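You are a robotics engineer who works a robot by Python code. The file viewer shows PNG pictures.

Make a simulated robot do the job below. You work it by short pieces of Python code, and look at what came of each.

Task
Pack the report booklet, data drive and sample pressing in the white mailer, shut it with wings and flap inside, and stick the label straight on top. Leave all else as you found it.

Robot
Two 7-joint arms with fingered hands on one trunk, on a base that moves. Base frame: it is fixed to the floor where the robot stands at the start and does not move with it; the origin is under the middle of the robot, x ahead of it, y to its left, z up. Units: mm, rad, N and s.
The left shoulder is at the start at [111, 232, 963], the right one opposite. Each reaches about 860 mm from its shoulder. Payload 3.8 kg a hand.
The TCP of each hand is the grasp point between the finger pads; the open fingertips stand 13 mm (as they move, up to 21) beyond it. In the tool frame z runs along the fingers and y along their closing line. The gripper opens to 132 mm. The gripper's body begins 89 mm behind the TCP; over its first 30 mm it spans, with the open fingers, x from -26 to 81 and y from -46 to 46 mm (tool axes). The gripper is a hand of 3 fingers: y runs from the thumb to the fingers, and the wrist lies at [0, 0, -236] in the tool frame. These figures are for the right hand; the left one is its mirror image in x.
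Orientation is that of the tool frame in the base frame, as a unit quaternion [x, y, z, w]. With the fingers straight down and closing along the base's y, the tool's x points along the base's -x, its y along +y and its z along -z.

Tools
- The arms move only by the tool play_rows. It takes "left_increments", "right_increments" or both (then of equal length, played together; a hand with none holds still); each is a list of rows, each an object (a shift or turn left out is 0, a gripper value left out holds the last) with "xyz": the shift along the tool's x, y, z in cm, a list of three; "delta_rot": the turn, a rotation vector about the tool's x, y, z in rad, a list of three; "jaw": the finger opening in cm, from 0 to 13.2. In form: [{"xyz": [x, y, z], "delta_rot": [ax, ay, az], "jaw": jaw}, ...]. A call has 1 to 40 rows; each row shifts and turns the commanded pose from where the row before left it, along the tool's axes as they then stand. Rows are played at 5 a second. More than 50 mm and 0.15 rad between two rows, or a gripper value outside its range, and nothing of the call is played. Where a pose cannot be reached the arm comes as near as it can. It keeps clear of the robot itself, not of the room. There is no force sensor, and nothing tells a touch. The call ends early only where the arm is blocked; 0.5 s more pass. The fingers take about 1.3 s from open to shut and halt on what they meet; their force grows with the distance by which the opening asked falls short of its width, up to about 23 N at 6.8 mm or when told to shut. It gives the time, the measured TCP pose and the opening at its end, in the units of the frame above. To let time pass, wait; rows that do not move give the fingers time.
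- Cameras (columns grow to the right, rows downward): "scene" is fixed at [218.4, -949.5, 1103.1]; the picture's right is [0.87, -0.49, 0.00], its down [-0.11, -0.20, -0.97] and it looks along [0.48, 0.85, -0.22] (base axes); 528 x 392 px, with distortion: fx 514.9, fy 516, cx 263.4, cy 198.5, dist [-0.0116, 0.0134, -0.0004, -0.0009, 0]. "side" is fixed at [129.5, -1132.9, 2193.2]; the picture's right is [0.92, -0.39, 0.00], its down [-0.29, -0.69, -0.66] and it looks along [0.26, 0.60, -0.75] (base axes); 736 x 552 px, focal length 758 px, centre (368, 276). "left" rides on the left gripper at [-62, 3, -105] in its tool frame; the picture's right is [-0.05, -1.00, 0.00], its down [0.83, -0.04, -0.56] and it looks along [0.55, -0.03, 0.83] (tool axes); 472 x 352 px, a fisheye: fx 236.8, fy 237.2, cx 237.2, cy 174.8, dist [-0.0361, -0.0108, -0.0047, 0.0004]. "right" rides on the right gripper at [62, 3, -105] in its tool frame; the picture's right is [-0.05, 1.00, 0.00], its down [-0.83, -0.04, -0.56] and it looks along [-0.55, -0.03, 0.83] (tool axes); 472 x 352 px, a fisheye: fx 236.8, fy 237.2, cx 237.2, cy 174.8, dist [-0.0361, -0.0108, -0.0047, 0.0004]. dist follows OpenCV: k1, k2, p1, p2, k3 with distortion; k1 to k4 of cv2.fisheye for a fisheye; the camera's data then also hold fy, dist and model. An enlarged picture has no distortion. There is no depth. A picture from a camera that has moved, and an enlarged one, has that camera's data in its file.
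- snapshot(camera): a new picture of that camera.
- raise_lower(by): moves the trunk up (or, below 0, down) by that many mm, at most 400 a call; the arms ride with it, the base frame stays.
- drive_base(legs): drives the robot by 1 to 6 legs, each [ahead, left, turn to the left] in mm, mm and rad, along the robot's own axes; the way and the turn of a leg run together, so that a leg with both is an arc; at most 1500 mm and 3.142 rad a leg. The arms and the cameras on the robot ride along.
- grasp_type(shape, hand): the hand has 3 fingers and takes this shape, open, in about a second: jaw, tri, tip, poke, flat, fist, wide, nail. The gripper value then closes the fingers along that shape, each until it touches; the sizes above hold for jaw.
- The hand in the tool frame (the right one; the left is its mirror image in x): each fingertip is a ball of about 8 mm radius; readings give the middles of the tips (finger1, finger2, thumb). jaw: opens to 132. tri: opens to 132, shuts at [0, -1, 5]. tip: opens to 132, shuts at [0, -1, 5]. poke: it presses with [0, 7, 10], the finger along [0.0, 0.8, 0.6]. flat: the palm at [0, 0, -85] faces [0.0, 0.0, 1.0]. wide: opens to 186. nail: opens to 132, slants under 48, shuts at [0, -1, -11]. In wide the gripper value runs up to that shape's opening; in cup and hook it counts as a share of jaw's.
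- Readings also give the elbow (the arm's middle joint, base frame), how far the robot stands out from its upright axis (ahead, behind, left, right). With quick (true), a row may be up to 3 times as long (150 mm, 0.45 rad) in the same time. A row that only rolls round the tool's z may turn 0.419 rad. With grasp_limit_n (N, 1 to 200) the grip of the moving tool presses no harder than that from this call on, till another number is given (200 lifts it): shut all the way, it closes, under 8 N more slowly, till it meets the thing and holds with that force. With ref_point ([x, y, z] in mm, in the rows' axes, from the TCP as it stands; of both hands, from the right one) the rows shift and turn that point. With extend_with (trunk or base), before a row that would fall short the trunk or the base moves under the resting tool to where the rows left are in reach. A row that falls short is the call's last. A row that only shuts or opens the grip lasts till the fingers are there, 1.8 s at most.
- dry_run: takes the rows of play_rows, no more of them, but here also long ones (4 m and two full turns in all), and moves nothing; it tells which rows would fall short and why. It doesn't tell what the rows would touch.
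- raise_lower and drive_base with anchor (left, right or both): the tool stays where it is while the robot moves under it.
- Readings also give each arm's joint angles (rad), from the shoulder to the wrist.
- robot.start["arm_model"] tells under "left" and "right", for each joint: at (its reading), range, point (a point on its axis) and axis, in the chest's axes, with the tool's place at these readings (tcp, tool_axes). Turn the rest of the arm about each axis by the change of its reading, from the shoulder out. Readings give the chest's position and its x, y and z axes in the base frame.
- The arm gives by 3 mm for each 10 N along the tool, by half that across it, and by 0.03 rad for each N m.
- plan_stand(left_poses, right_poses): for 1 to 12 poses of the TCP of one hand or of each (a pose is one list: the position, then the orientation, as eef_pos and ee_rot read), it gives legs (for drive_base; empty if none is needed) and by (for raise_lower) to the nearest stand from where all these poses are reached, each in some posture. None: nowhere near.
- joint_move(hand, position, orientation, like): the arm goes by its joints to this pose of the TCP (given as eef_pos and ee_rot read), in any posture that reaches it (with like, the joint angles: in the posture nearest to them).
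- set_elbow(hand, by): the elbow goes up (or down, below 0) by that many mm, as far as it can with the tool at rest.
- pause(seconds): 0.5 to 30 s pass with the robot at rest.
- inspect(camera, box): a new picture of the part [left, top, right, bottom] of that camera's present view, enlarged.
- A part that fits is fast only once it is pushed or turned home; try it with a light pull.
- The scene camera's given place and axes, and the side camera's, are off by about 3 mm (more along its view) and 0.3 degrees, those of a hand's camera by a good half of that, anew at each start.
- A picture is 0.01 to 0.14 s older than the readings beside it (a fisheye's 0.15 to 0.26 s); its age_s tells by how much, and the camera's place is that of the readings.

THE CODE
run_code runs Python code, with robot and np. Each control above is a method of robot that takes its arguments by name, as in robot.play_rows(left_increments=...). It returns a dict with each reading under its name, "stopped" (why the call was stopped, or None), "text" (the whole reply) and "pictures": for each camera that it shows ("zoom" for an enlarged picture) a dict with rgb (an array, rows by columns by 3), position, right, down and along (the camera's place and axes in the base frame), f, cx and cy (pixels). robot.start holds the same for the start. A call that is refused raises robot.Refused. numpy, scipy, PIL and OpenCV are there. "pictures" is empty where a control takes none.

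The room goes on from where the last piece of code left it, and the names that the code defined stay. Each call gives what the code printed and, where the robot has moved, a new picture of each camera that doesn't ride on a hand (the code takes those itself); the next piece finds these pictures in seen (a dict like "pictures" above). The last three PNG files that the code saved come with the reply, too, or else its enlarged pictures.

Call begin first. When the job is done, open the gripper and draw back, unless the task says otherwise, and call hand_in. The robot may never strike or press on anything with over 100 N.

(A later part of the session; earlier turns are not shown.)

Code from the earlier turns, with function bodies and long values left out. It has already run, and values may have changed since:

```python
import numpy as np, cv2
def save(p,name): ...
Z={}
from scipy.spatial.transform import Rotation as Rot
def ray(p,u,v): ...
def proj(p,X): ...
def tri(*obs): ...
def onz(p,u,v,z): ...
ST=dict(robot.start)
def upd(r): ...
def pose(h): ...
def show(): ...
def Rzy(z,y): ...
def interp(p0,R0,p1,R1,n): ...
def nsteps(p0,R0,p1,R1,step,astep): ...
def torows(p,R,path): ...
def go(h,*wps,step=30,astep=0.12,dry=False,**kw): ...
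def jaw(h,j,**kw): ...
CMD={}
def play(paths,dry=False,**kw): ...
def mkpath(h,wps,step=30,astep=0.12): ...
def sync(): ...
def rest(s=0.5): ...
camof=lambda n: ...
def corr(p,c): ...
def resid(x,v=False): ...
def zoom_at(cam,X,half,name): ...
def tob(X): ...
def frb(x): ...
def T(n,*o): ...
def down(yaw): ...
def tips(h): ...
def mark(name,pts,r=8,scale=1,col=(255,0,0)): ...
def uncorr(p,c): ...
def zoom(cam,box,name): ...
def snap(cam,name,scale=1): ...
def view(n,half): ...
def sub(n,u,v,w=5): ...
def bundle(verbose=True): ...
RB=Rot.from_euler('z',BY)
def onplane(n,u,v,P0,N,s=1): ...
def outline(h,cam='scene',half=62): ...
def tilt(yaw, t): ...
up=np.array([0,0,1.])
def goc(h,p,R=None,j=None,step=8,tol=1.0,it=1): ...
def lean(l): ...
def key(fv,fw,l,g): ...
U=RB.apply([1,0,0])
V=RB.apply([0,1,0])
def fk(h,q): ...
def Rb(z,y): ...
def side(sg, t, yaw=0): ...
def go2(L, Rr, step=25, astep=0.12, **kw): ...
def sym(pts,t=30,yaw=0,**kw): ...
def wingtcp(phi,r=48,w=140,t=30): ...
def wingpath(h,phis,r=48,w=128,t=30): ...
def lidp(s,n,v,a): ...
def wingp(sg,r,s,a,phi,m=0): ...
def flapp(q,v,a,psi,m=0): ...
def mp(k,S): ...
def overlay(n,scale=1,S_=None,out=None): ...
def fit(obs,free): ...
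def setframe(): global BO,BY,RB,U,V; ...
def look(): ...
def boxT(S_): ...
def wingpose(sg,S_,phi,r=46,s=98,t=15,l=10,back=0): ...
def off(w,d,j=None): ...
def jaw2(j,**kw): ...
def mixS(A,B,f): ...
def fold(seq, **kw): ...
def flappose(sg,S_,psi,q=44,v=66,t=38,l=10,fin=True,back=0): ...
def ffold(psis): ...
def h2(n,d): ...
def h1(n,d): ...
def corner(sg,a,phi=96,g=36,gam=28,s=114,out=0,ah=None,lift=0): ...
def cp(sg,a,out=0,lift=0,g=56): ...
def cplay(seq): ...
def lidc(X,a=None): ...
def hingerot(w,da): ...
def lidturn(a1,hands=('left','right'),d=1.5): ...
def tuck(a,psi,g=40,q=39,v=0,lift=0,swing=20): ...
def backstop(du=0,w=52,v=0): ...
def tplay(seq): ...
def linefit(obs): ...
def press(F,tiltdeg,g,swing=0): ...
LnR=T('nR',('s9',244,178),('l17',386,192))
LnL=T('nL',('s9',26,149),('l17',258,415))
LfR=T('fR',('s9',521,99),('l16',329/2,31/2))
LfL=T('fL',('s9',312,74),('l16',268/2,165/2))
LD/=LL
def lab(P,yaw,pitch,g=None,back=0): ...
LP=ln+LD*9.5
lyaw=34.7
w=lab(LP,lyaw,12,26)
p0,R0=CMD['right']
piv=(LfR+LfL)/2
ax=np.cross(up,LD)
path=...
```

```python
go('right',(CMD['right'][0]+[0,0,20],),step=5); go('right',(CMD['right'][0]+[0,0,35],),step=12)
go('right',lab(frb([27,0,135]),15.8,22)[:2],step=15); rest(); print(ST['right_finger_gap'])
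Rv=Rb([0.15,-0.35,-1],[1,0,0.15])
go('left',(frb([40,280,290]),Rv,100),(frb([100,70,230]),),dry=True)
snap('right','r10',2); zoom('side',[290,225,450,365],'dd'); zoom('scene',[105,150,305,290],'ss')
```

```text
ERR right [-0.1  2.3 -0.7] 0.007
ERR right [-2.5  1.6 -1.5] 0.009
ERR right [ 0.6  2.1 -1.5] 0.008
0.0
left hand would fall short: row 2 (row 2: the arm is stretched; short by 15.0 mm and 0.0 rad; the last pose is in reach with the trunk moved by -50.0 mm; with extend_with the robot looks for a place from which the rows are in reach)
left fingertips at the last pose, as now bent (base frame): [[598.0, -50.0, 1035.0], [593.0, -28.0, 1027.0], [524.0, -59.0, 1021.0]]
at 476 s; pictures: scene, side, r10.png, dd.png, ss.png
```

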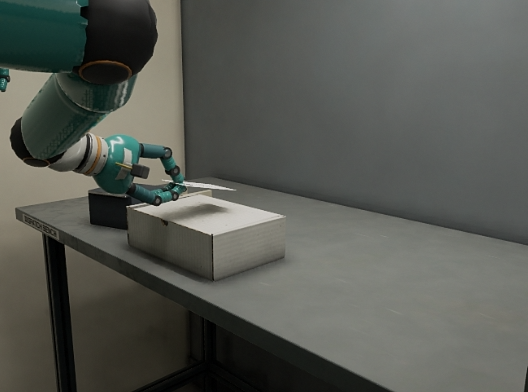

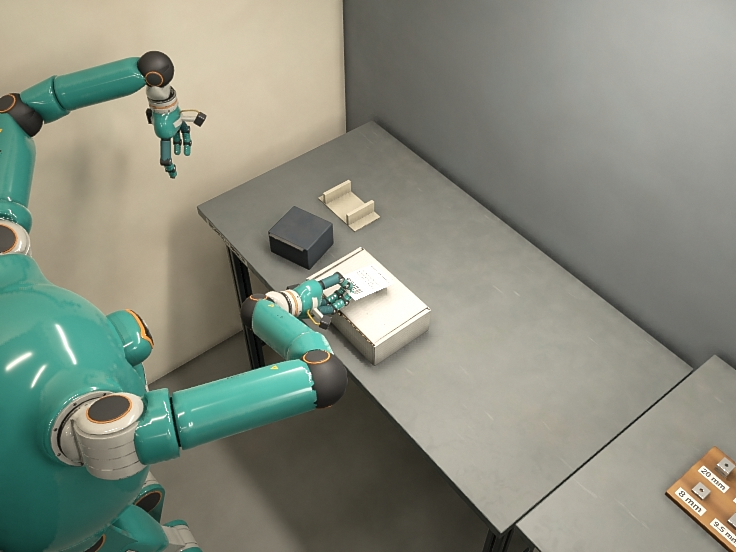

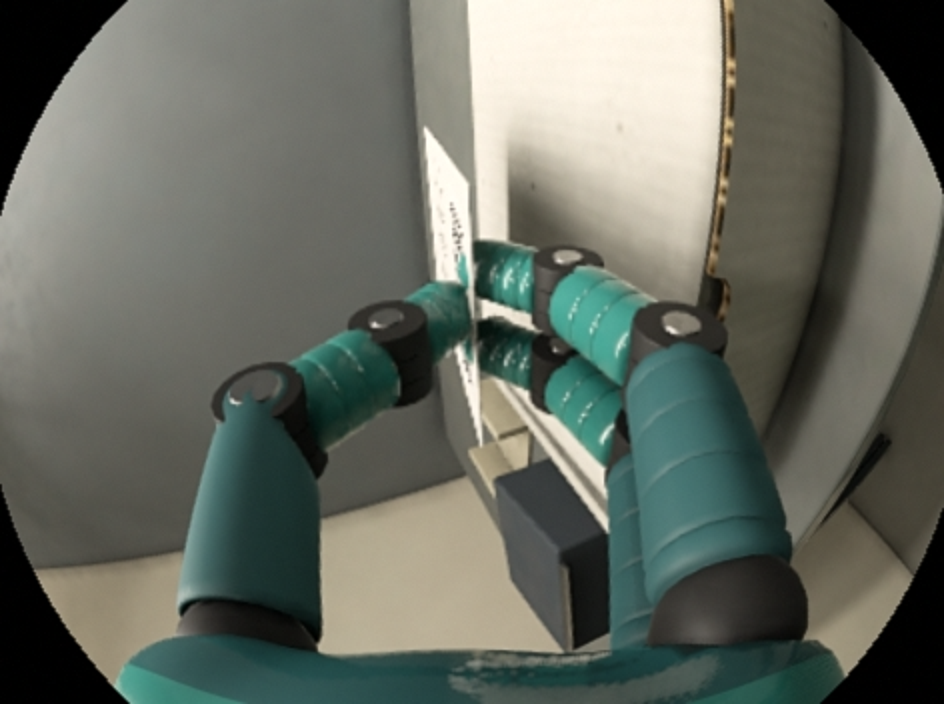

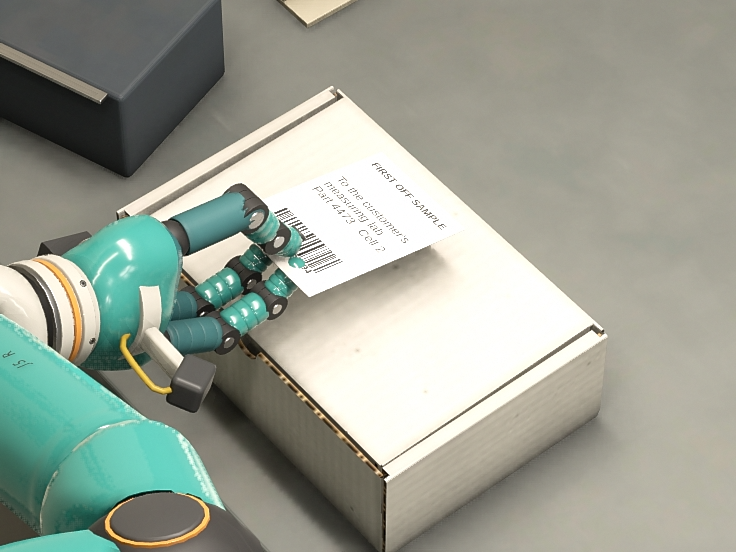

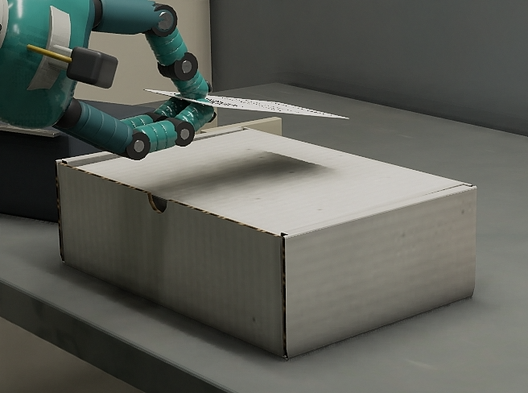

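```python
fit(h1('dd',dict(bFLt=(117,213),bFRt=(386,480),bBRt=(607,335),bBRb=(599,414),bBLt=(333,86)))+h1('ss',dict(bFLt=(56,161),bFRt=(286,237),bFRb=(287,358),bBRt=(477,186),bBRb=(474,295))),['x','y','yaw'])
setframe()
A=T('nR',('dd',309,297),('r10',468/2,182/2)); B=T('fR',('dd',466,227),('ss',349,118),('r10',425/2,126/2)); C_=T('nL',('ss',144,89),('r10',481/2,445/2))
print('yaw long',np.degrees(np.arctan2(*(tob(B)-tob(A))[1::-1])),'pitch',np.degrees(np.arcsin((B-A)[2]/np.linalg.norm(B-A))))
Rv=Rb([0.55,-0.35,-0.8],[1,0,0.6])
r=go('left',(frb([0,280,290]),Rv,110),(frb([85,70,215]),),dry=True)
if r['text'].startswith('every'):
    go('left',(frb([0,280,290]),Rv,110),(frb([85,70,215]),),step=22); rest(); snap('left','l16',2); overlay('l16',2); zoom_at('left',frb([80,0,100]),100,'l17'); show()
```

```text
{'x': 482.9, 'y': -141.9, 'yaw': 15.8, 'a': 91.0, 'L': 88.0, 'R': 88.0, 'F': 90.0} res mm [1.7 1.  0.9 0.9 1.2 1.  0.2 0.9 1.4 0.7]
nR [ 507.4 -174.7  937.5] box [ 14.7 -38.3 138.5] res [0. 0.]
fR [ 616.  -143.9  912.3] box [127.5 -38.3 113.3] res [0.8 1.3 1. ]
nL [488.9 -99.7 935.7] box [ 17.3  38.9 136.7] res [1. 1.]
yaw long -0.006045069252241058 pitch -12.618673263857271
every row is in reach
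left fingertips at the last pose, as now bent (base frame): [[579.0, -54.0, 1036.0], [577.0, -31.0, 1029.0], [518.0, -61.0, 991.0]]
left [ 545.7  -50.4 1013. ] y [0.79 0.24 0.56] z [ 0.61 -0.18 -0.77] gap 109.4 q [ 1.63  0.69 -1.12  1.34  1.2  -1.05  0.97] elb [157.0, 163.7, 1168.3]
right [ 505.6 -134.1  933.8] y [-0.36 -0.11 -0.93] z [ 0.89  0.25 -0.38] gap 0.0 q [ 1.62  0.7  -1.68  1.85  0.16 -1.38 -1.2 ] elb [326.5, -465.3, 1149.1]
t 480.7 base [-95.5, -241.1, 0.268] trunk [-460.0, 21.0]
at 481 s; pictures: scene, side, l16.png, l17.png
```

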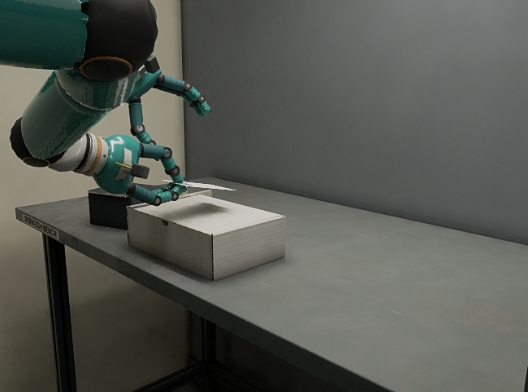

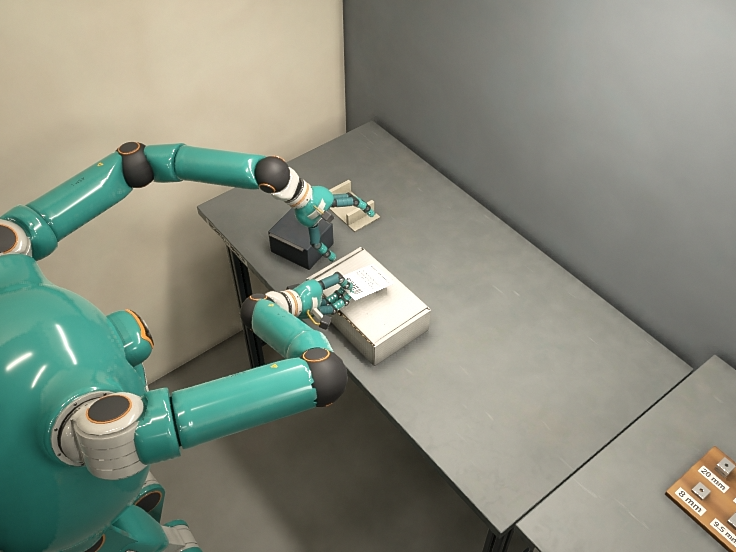

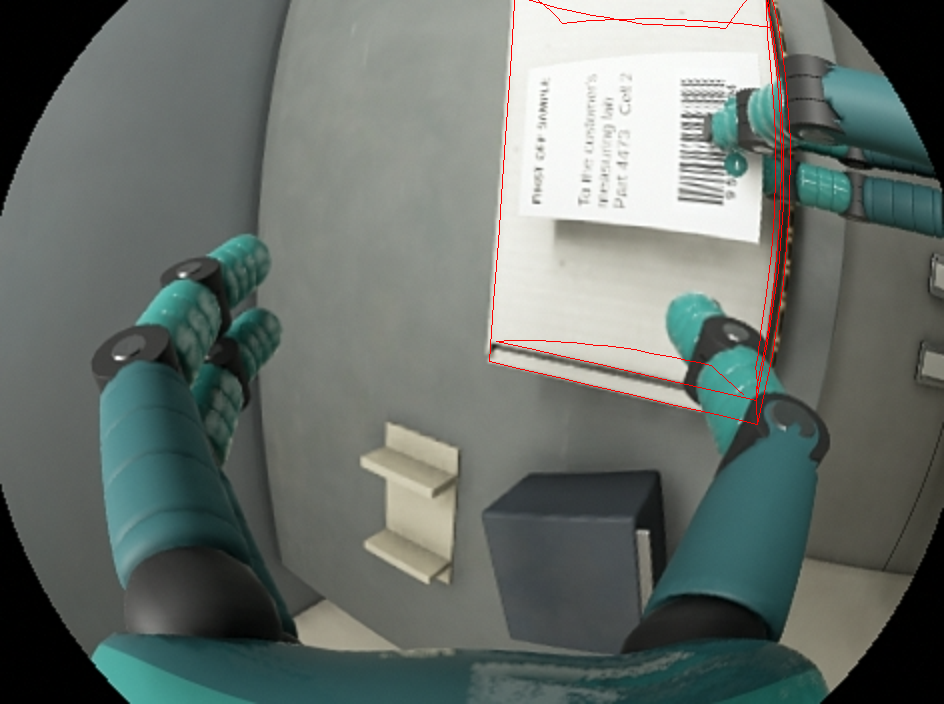

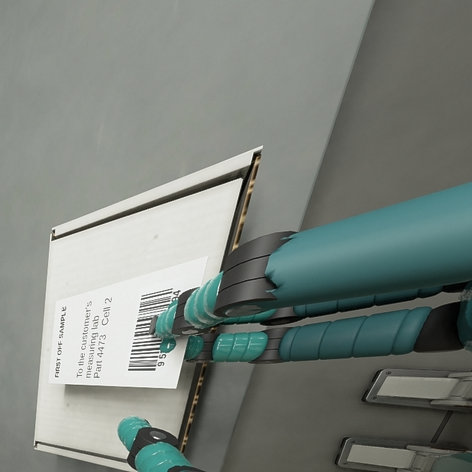

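```python
p,R=pose('right')
fe=(B+frb(tob(B)*[1,-1,1]))/2; fe=frb([tob(B)[0]+0.5,0.0,tob(B)[2]]); Ft=R.inv().apply(fe-p); print(Ft)
Rn=Rot.from_rotvec(V*np.radians(3.6))*CMD['right'][1]
Rm=Rot.from_rotvec(V*np.radians(3.6))*R
def at(w): return frb([137,0,w])-Rm.apply(Ft)
go('right',(at(90)-(p-CMD['right'][0]),Rn),step=8); rest()
print(goc('right',at(79),step=3),tob(pose('right')[0]),tob(pose('right')[0]+pose('right')[1].apply(Ft)))
zoom('scene',[140,175,260,245],'s9'); snap('left','l16',2); snap('right','r10',2)
```

```text
[  1.038 -19.315 104.484]
ERR right [-1.9  1.9 -1.1] 0.001
[-1.64   0.121 -0.84 ] [ 32.971   1.883 106.2  ] [135.536   0.869  78.446]
at 485 s; pictures: scene, side, s9.png, l16.png, r10.png
```

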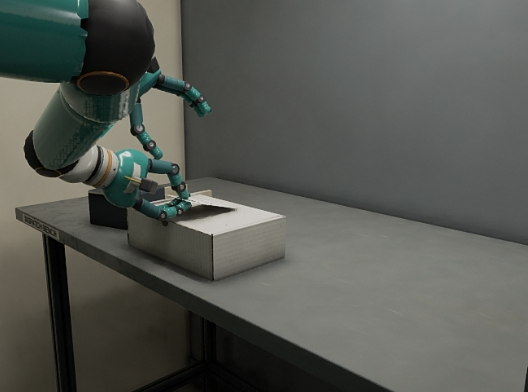

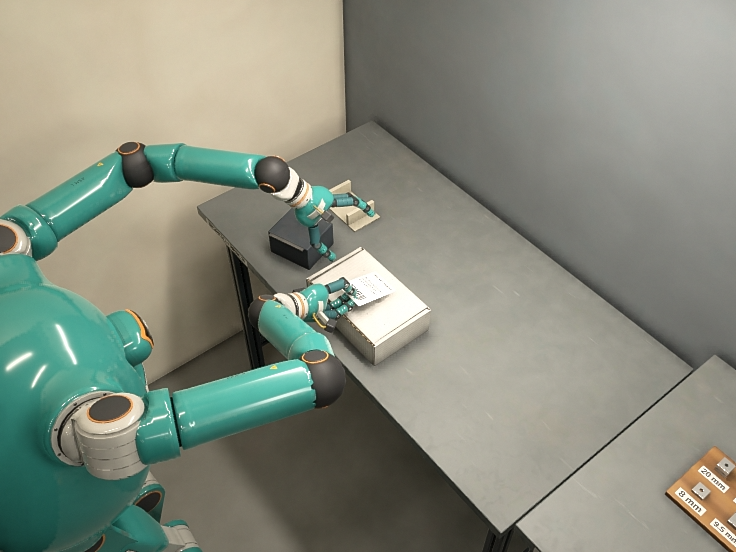

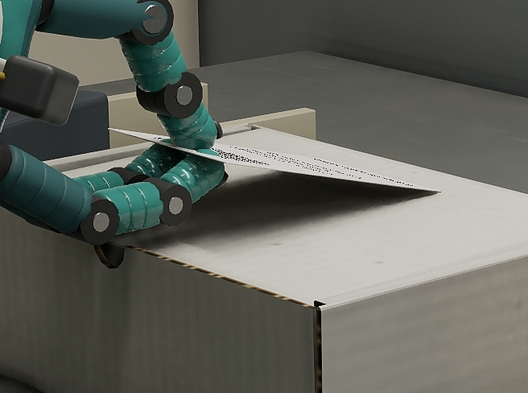

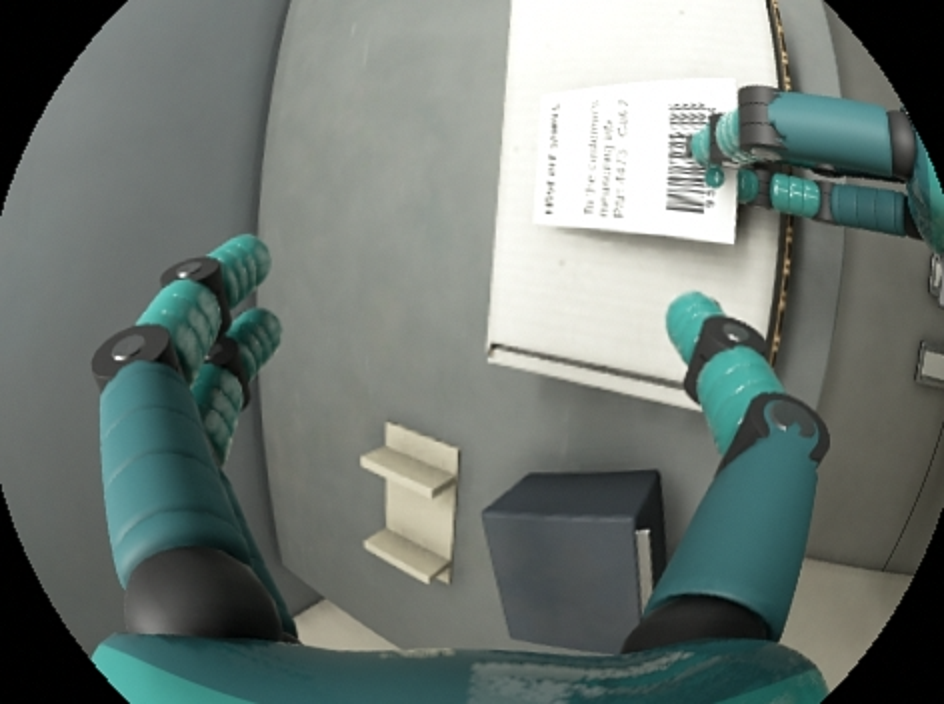

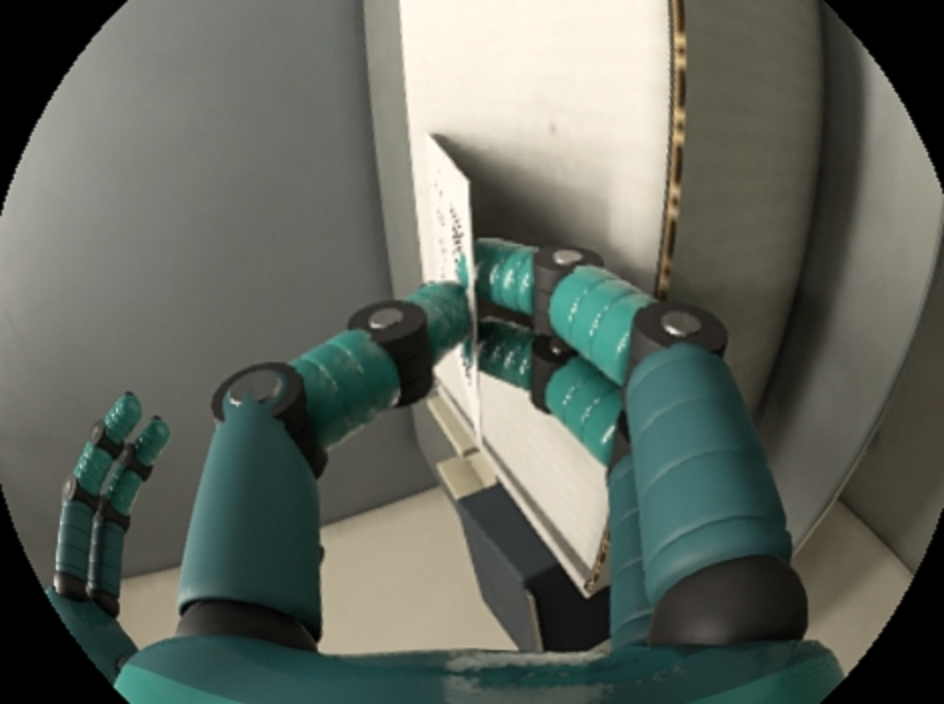

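```python
A=T('nR',('l16',735/2,78/2),('r10',468/2,182/2)); B=T('fR',('l16',541/2,93/2),('s9',441,192),('r10',427/2,133/2)); C_=T('nL',('l16',735/2,244/2),('s9',107,128),('r10',481/2,445/2))
D_=onz(Z['l16'],534/2,224/2,B[2]); print(tob(D_))
print('yaw',np.degrees(np.arctan2(*(tob(B)-tob(A))[1::-1])),np.degrees(np.arctan2(*(tob(D_)-tob(C_))[1::-1])))
go('right',(CMD['right'][0]-[0,0,2.2],),step=1); rest()
Rt=Rb([0.45,-0.35,-0.82],[0.55,-0.55,0.6]); print(RB.inv().as_matrix()@Rt.as_matrix())
def thumbat(q,g=20): return (frb(q)-Rt.apply([0,-g/2-8.5,4]),Rt,g)
r=go('left',thumbat([120,40,160]),thumbat([126,0,85]),dry=True)
if r['text'].startswith('every'):
    go('left',thumbat([120,40,170]),thumbat([126,0,110]),step=15); rest()
    print(goc('left',thumbat([126,0,96])[0],step=4)); print(np.round([tob(t) for t in tips('left')],1))
    zoom('scene',[140,165,270,245],'s9'); snap('left','l16',2); snap('right','r10',2)
```

```text
nR [ 519.2 -168.6  906.5] box [ 27.6 -35.6 107.5] res [1.5 1.5]
fR [ 624.1 -138.   875.3] box [136.9 -34.8  76.3] res [0.3 0.9 0.9]
nL [498.  -96.  906.8] box [ 27.   40.  107.8] res [1.5 0.9 2.3]
[136.055  41.801  76.346]
yaw 0.39274260467228445 0.9361511434162301
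ERR right [ 0.4  2.6 -0.5] 0.001
[[ 0.675  0.585  0.451]
 [ 0.736 -0.579 -0.35 ]
 [ 0.056  0.568 -0.821]]
every row is in reach
left fingertips at the last pose, as now bent (base frame): [[659.0, -150.0, 930.0], [670.0, -129.0, 930.0], [572.0, -89.0, 859.0]]
ERR left [ 1.5 -0.4  2. ] 0.007
[-2.121 -0.595 -1.993]
[[138.1 -29.2 112.1]
 [154.3 -12.6 114.3]
 [123.1   0.8  93.9]]
at 492 s; pictures: scene, side, s9.png, l16.png, r10.png
```

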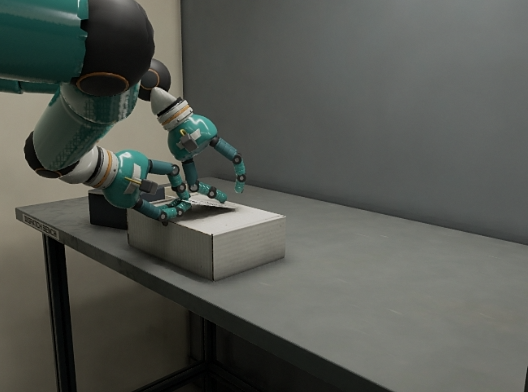

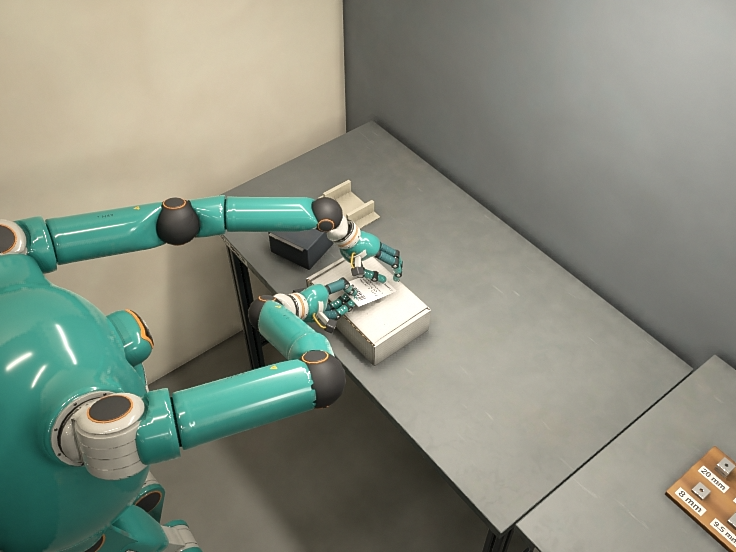

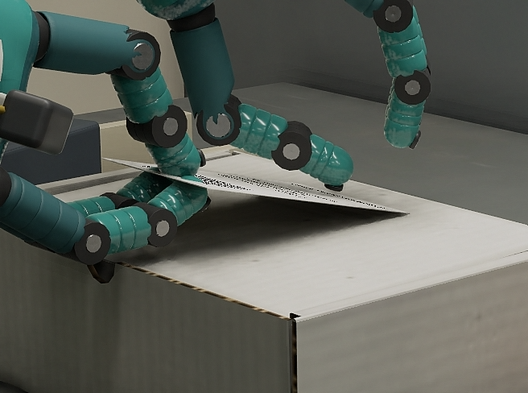

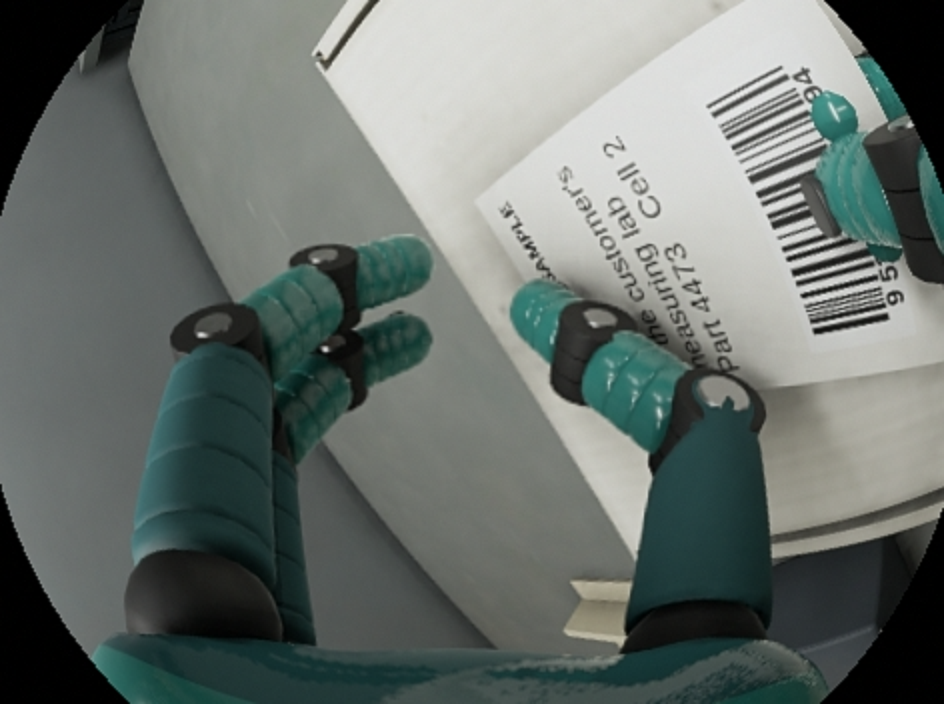

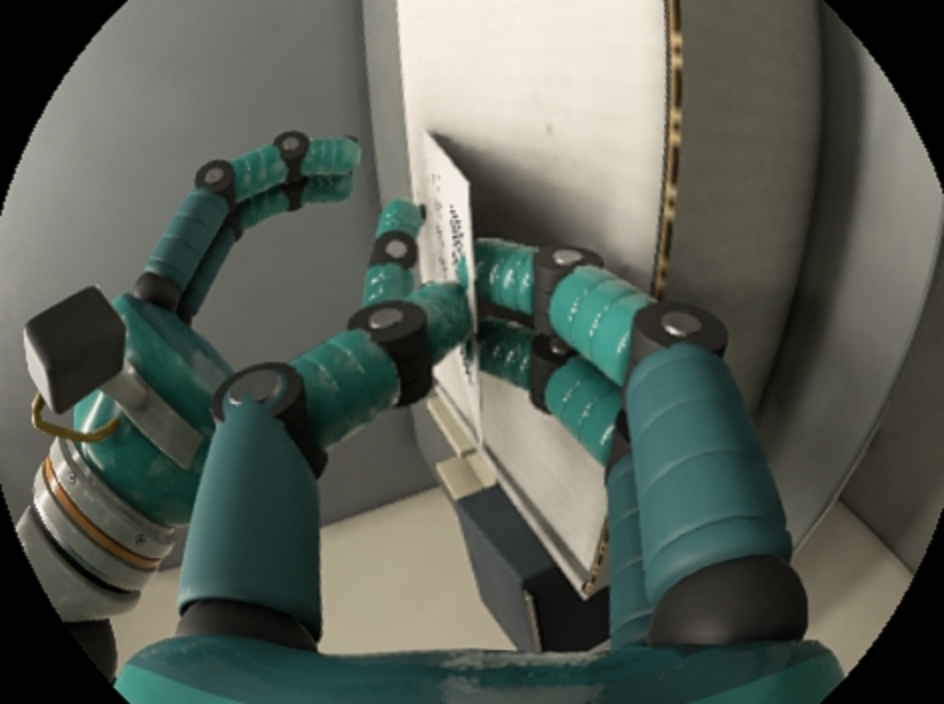

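```python
t=tob(tips('left')[2]); go('left',(CMD['left'][0]+RB.apply(np.array([128,2,88.0])-t),),step=1.5); rest(); print(tob(tips('left')[2]).round(1),ST['left_fingertips'][2])
p0,R0=CMD['right']
play({'right':[(p0+R0.apply([0,-2,0]),R0,4),(p0+R0.apply([0,-5,0]),R0,8),(p0+R0.apply([0,-7.5,0]),R0,13)]}); rest()
print(ST['right_finger_gap'],np.round([tob(t) for t in tips('right')],1))
zoom('scene',[140,165,270,245],'s9'); snap('left','l16',2); snap('right','r10',2)
```

```text
[129.1   3.1  88.1] [0.6, -19.7, 3.9]
ERR right [-1.1  1.7  0.2] 0.001
14.2 [[ 35.  -10.9  96.3]
 [ 34.4  12.6  96.3]
 [ 47.4   1.6 124.2]]
at 496 s; pictures: scene, side, s9.png, l16.png, r10.png
```

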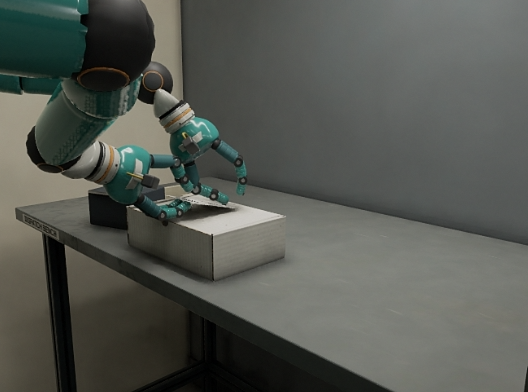

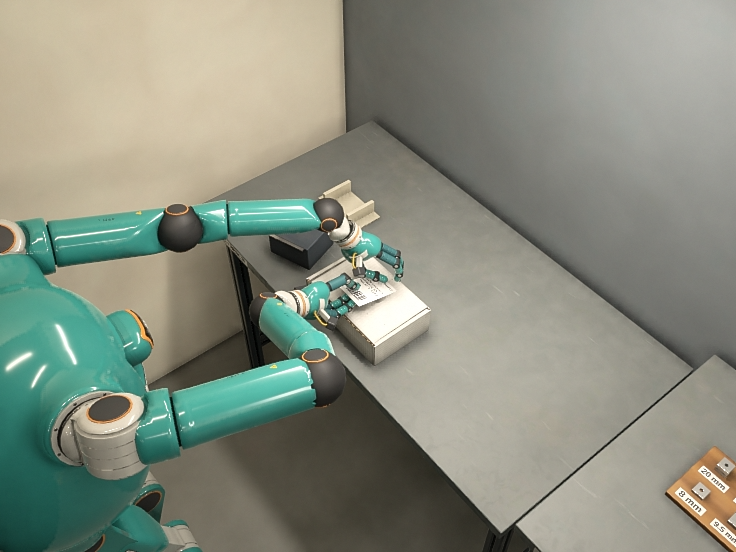

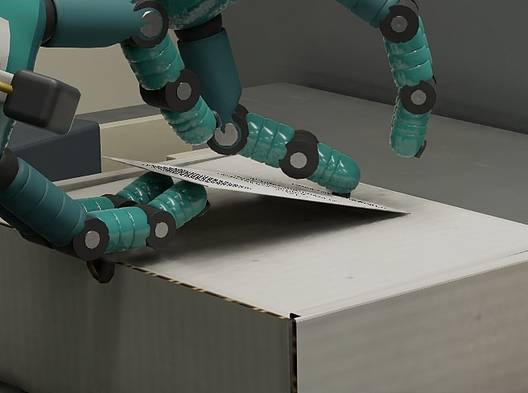

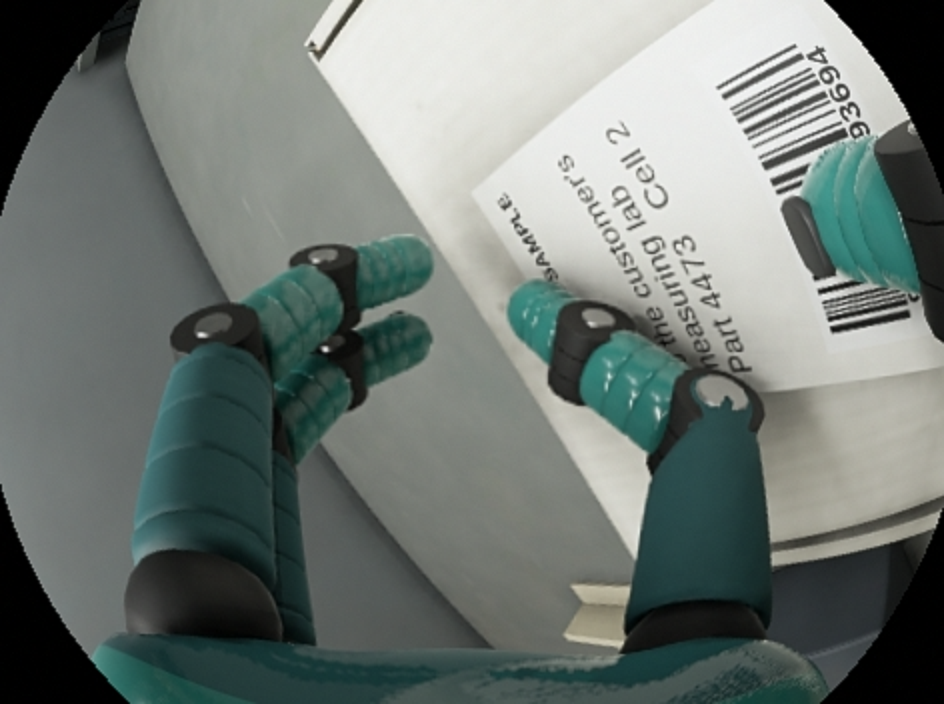

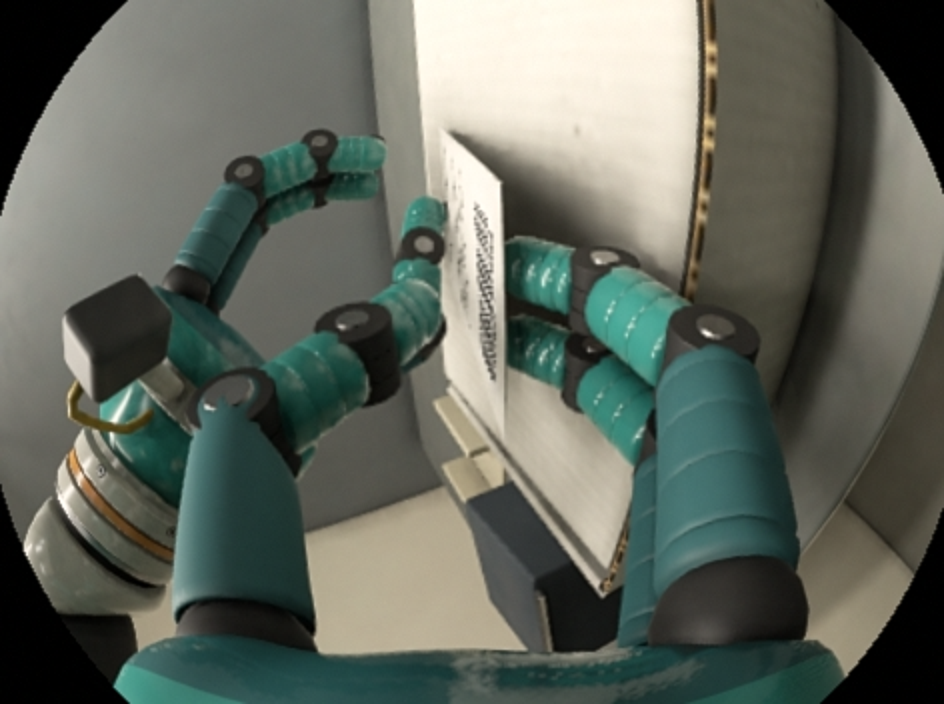

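```python
rest(0.5)
show()
for h in ('left','right'):
    print(h, tob(CMD[h][0]), tob(pose(h)[0]), tips(h))
zoom('side',[290,225,450,365],'dd'); zoom('scene',[105,150,305,290],'ss')
```

```text
left [ 617.9 -110.8  901.5] y [ 0.72 -0.4   0.57] z [ 0.53 -0.21 -0.82] gap 19.3 q [ 1.69  0.11 -1.08  0.3   1.41 -0.88 -0.27] elb [197.6, -19.9, 1132.4]
right [ 517.8 -130.4  910.8] y [-0.42 -0.12 -0.9 ] z [ 0.87  0.25 -0.43] gap 14.2 q [ 1.6   0.68 -1.68  1.76  0.21 -1.29 -1.23] elb [327.5, -457.8, 1140.5]
t 496.2 base [-95.5, -241.1, 0.268] trunk [-460.0, 21.0]
left [138.669  -7.434 102.003] [138.369  -6.935 102.5  ] [array([ 628.427, -128.524,  905.832]), array([ 639.481, -108.097,  907.997]), array([ 605.987, -103.251,  887.19 ])]
right [ 37.528  -0.409 111.87 ] [ 36.721   1.546 111.8  ] [array([ 519.415, -142.829,  895.158]), array([ 512.476, -120.371,  895.197]), array([ 527.945, -127.416,  923.141])]
at 496 s; pictures: scene, side, dd.png, ss.png
```

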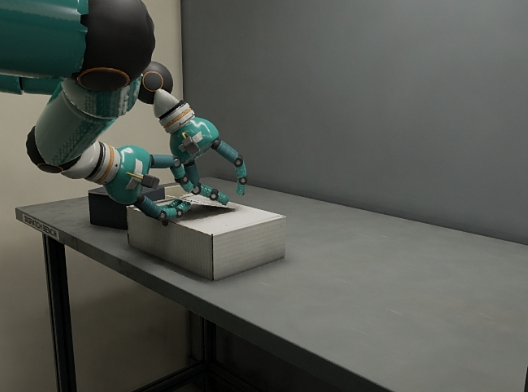

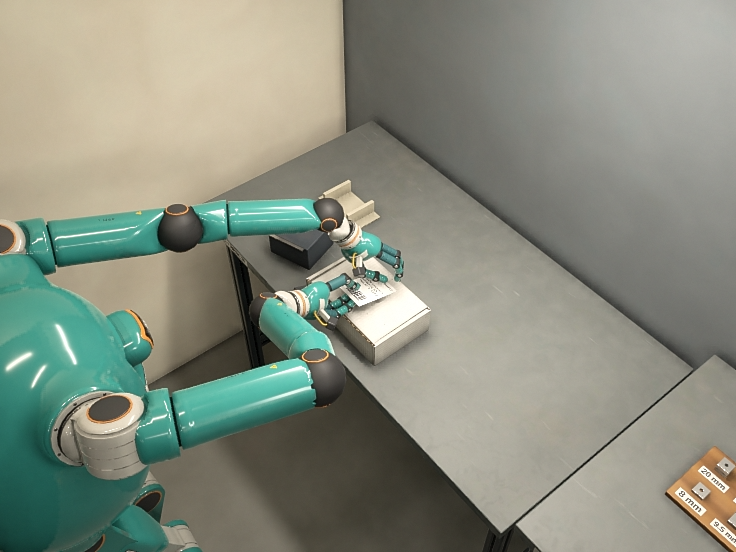

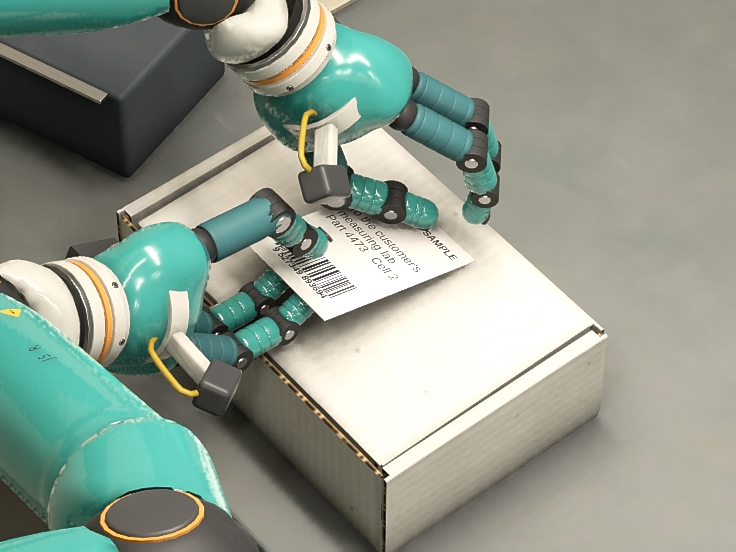

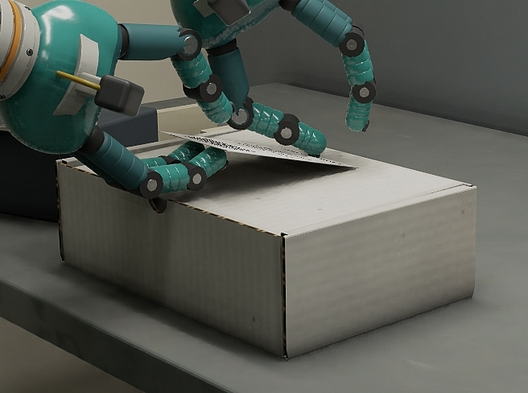

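```python
p,R=CMD['right']
go('right',(p-U*14,R),step=2.5); rest()
print(tob(pose('right')[0]))
zoom('side',[290,225,450,365],'dd'); zoom('scene',[105,150,305,290],'ss')
```

```text
ERR right [-1.6  1.9  0. ] 0.001
[ 22.12    1.741 112.1  ]
at 498 s; pictures: scene, side, dd.png, ss.png
```

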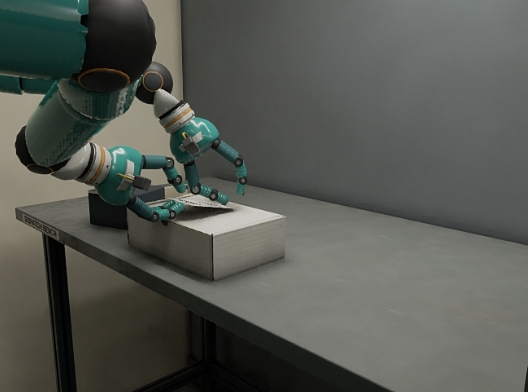

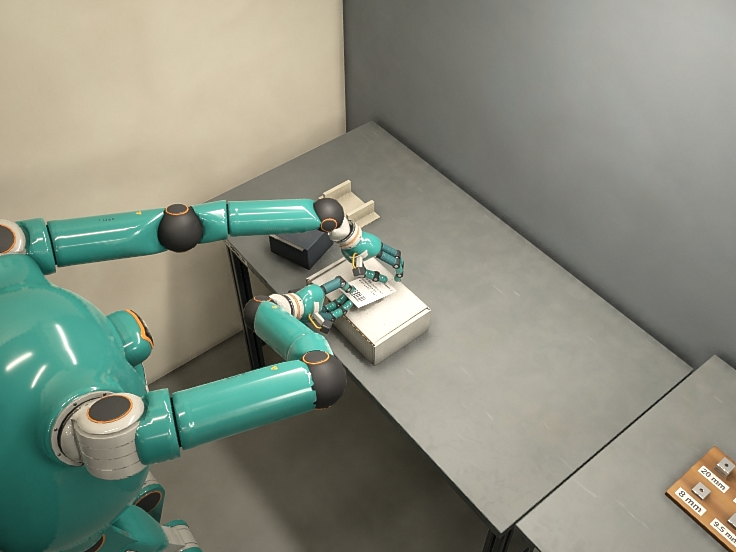

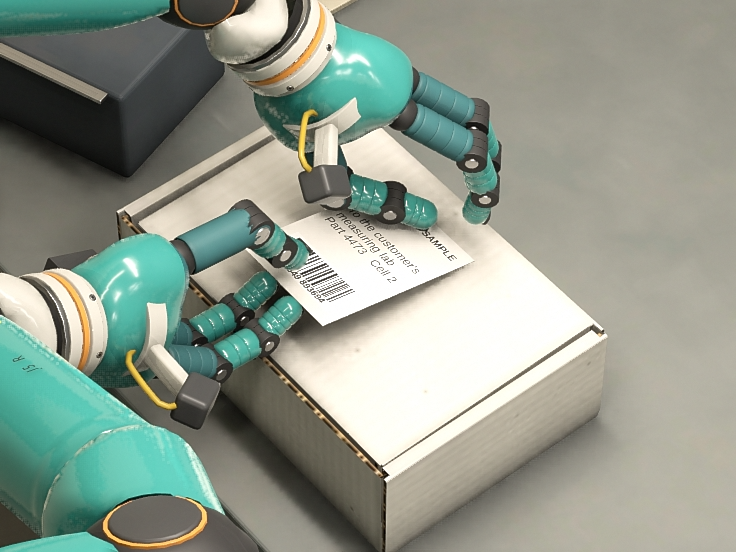

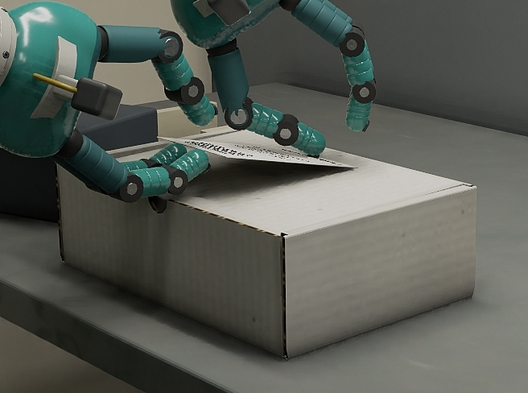

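```python
p,R=CMD['right']
go('right',(p-U*16,R),step=2.5); rest()
print(tob(pose('right')[0]), tob(tips('left')[2]))
zoom('side',[290,225,450,365],'dd'); zoom('scene',[105,150,305,290],'ss')
```

```text
ERR right [-0.6  2.5  0.5] 0.001
[  7.93    1.923 112.2  ] [129.192   3.199  87.241]
at 500 s; pictures: scene, side, dd.png, ss.png
```

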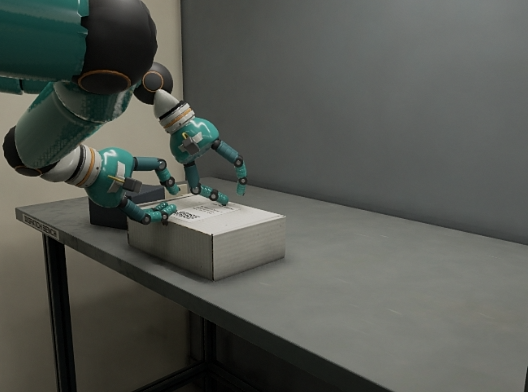

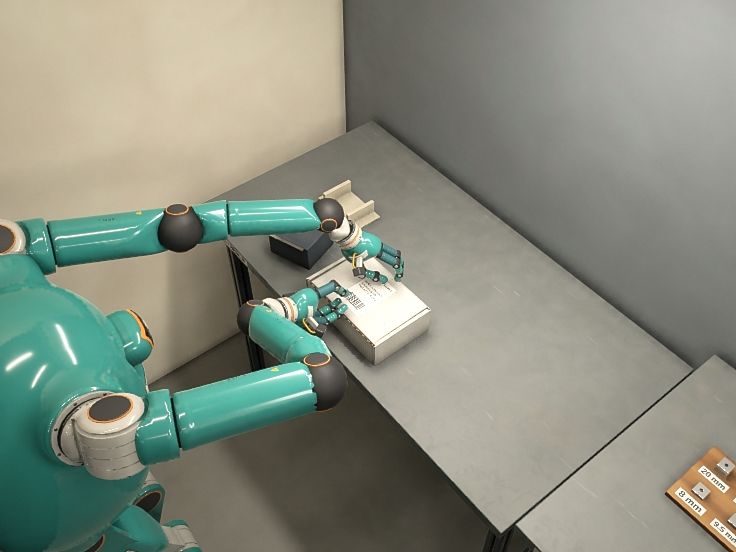

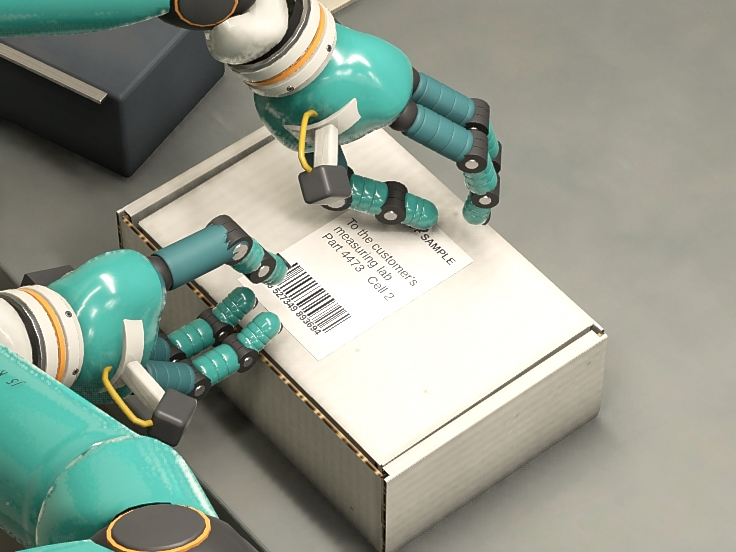

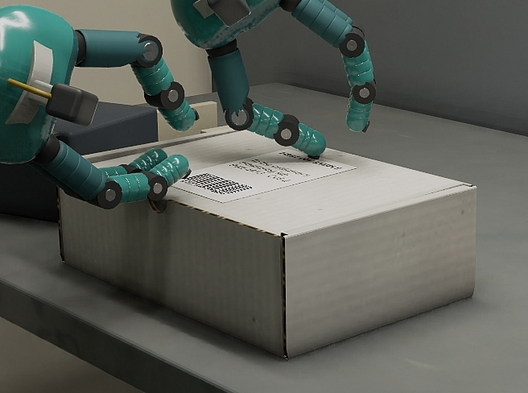

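```python
p,R=CMD['right']
go('right',(p-U*15+up*15,R),(p-U*40+up*60-V*40,R),step=12)
p,R=CMD['left']
go('left',(p+up*25,R),step=8)
rest()
zoom('side',[320,255,410,325],'dd'); zoom('scene',[150,185,270,245],'ss')
```

```text
at 504 s; pictures: scene, side, dd.png, ss.png
```

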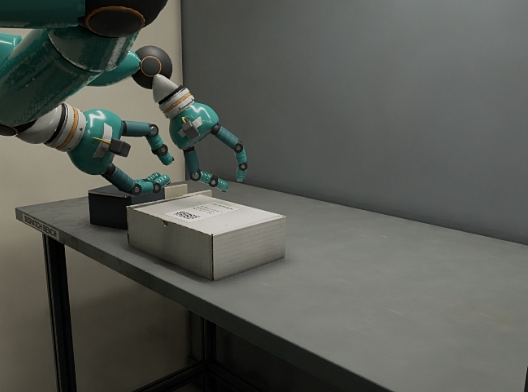

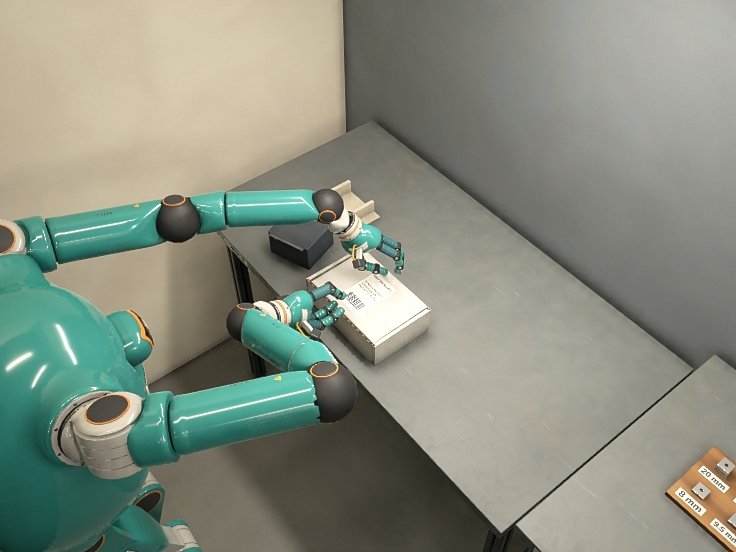

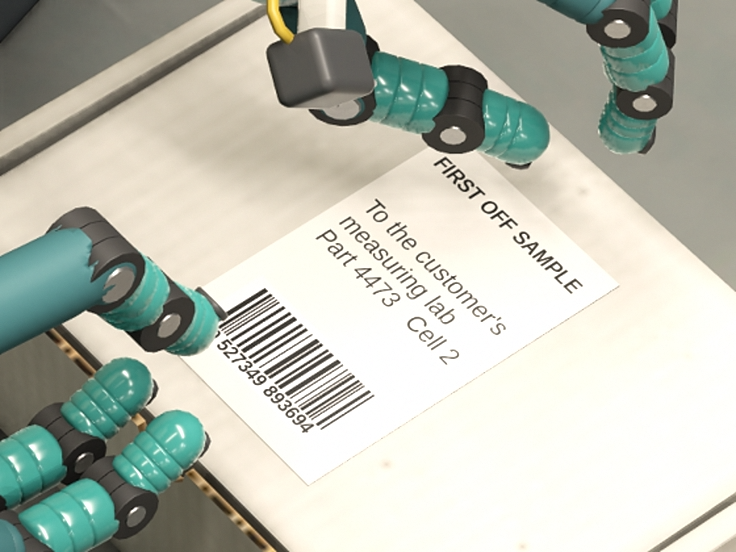

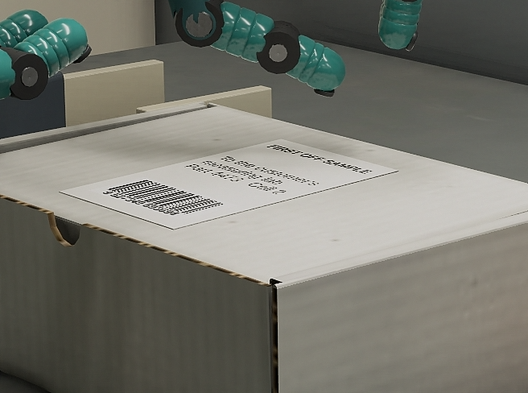

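```python
A=T('near right',('dd',308,485),('ss',172,229))
B=T('far right',('dd',620,287),('ss',398,170))
for nm,(u,v),w in (('nl',(59,191),73.5),('nr',(172,229),73.5),('fr',(398,170),75.5),('fl',(282,138),75.5)):
    print(nm,tob(onz(Z['ss'],u,v,799+w)).round(1))
for nm,(u,v),w in (('nr',(308,485),73.5),('fr',(620,287),75.5),('l1',(205,286),73.5),('l2',(428,148),75.5),('n1',(185,361),73.5)):
    print(nm,tob(onz(Z['dd'],u,v,799+w)).round(1))
d=tob(B)-tob(A); print(np.degrees(np.arctan2(d[1],d[0])))
```

```text
near right [ 514.  -169.3  871.8] box [ 22.4 -34.8  72.8] res [0.3 0.3]
far right [ 623.7 -140.1  875. ] box [136.  -36.7  76. ] res [0.1 0.1]
nl [22.3 39.6 73.5]
nr [ 20.6 -36.7  73.5]
fr [137.3 -35.1  75.5]
fl [139.3  41.8  75.5]
nr [ 22.3 -35.5  73.5]
fr [136.4 -36.4  75.5]
l1 [44.5 40.5 73.5]
l2 [127.   39.8  75.5]
n1 [22.9 21.9 73.5]
-0.9185555547781679
at 504 s; pictures: none, as the robot has not moved
```

```python
go('left',thumbat([80,2,110]),step=12)
go('left',thumbat([80,2,90]),step=6); rest()
def rep():
    t=tob(tips('left')[2]); c=tob(CMD['left'][0]); m=tob(pose('left')[0]); print('thumb',t.round(1),'err',(m-c).round(1),'gap',ST['left_finger_gap'],'ang',round((pose('left')[1].inv()*CMD['left'][1]).magnitude(),3))
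rep()
for w in (87,85,83,81):
    go('left',thumbat([80,2,w]),step=2); rest(); print(w,end=' '); rep()
zoom('side',[290,225,450,365],'dd'); zoom('scene',[120,160,290,280],'ss')
```

```text
thumb [80.2  2.8 89.9] err [ 0.6 -0.   1. ] gap 19.7 ang 0.006
87 thumb [79.4  4.3 86.6] err [-0.2  1.5  0.6] gap 19.7 ang 0.008
ERR left [2.2 0.4 0.7] 0.005
85 thumb [81.7  2.9 84.5] err [ 2.  -0.   0.5] gap 19.5 ang 0.008
83 thumb [79.2  1.  84.1] err [-0.4 -0.3  0.9] gap 20.0 ang 0.006
ERR left [-1.6 -1.   2.8] 0.003
81 thumb [78.7  1.1 84.6] err [-1.9 -0.4  2.9] gap 20.0 ang 0.003
at 511 s; pictures: scene, side, dd.png, ss.png
```

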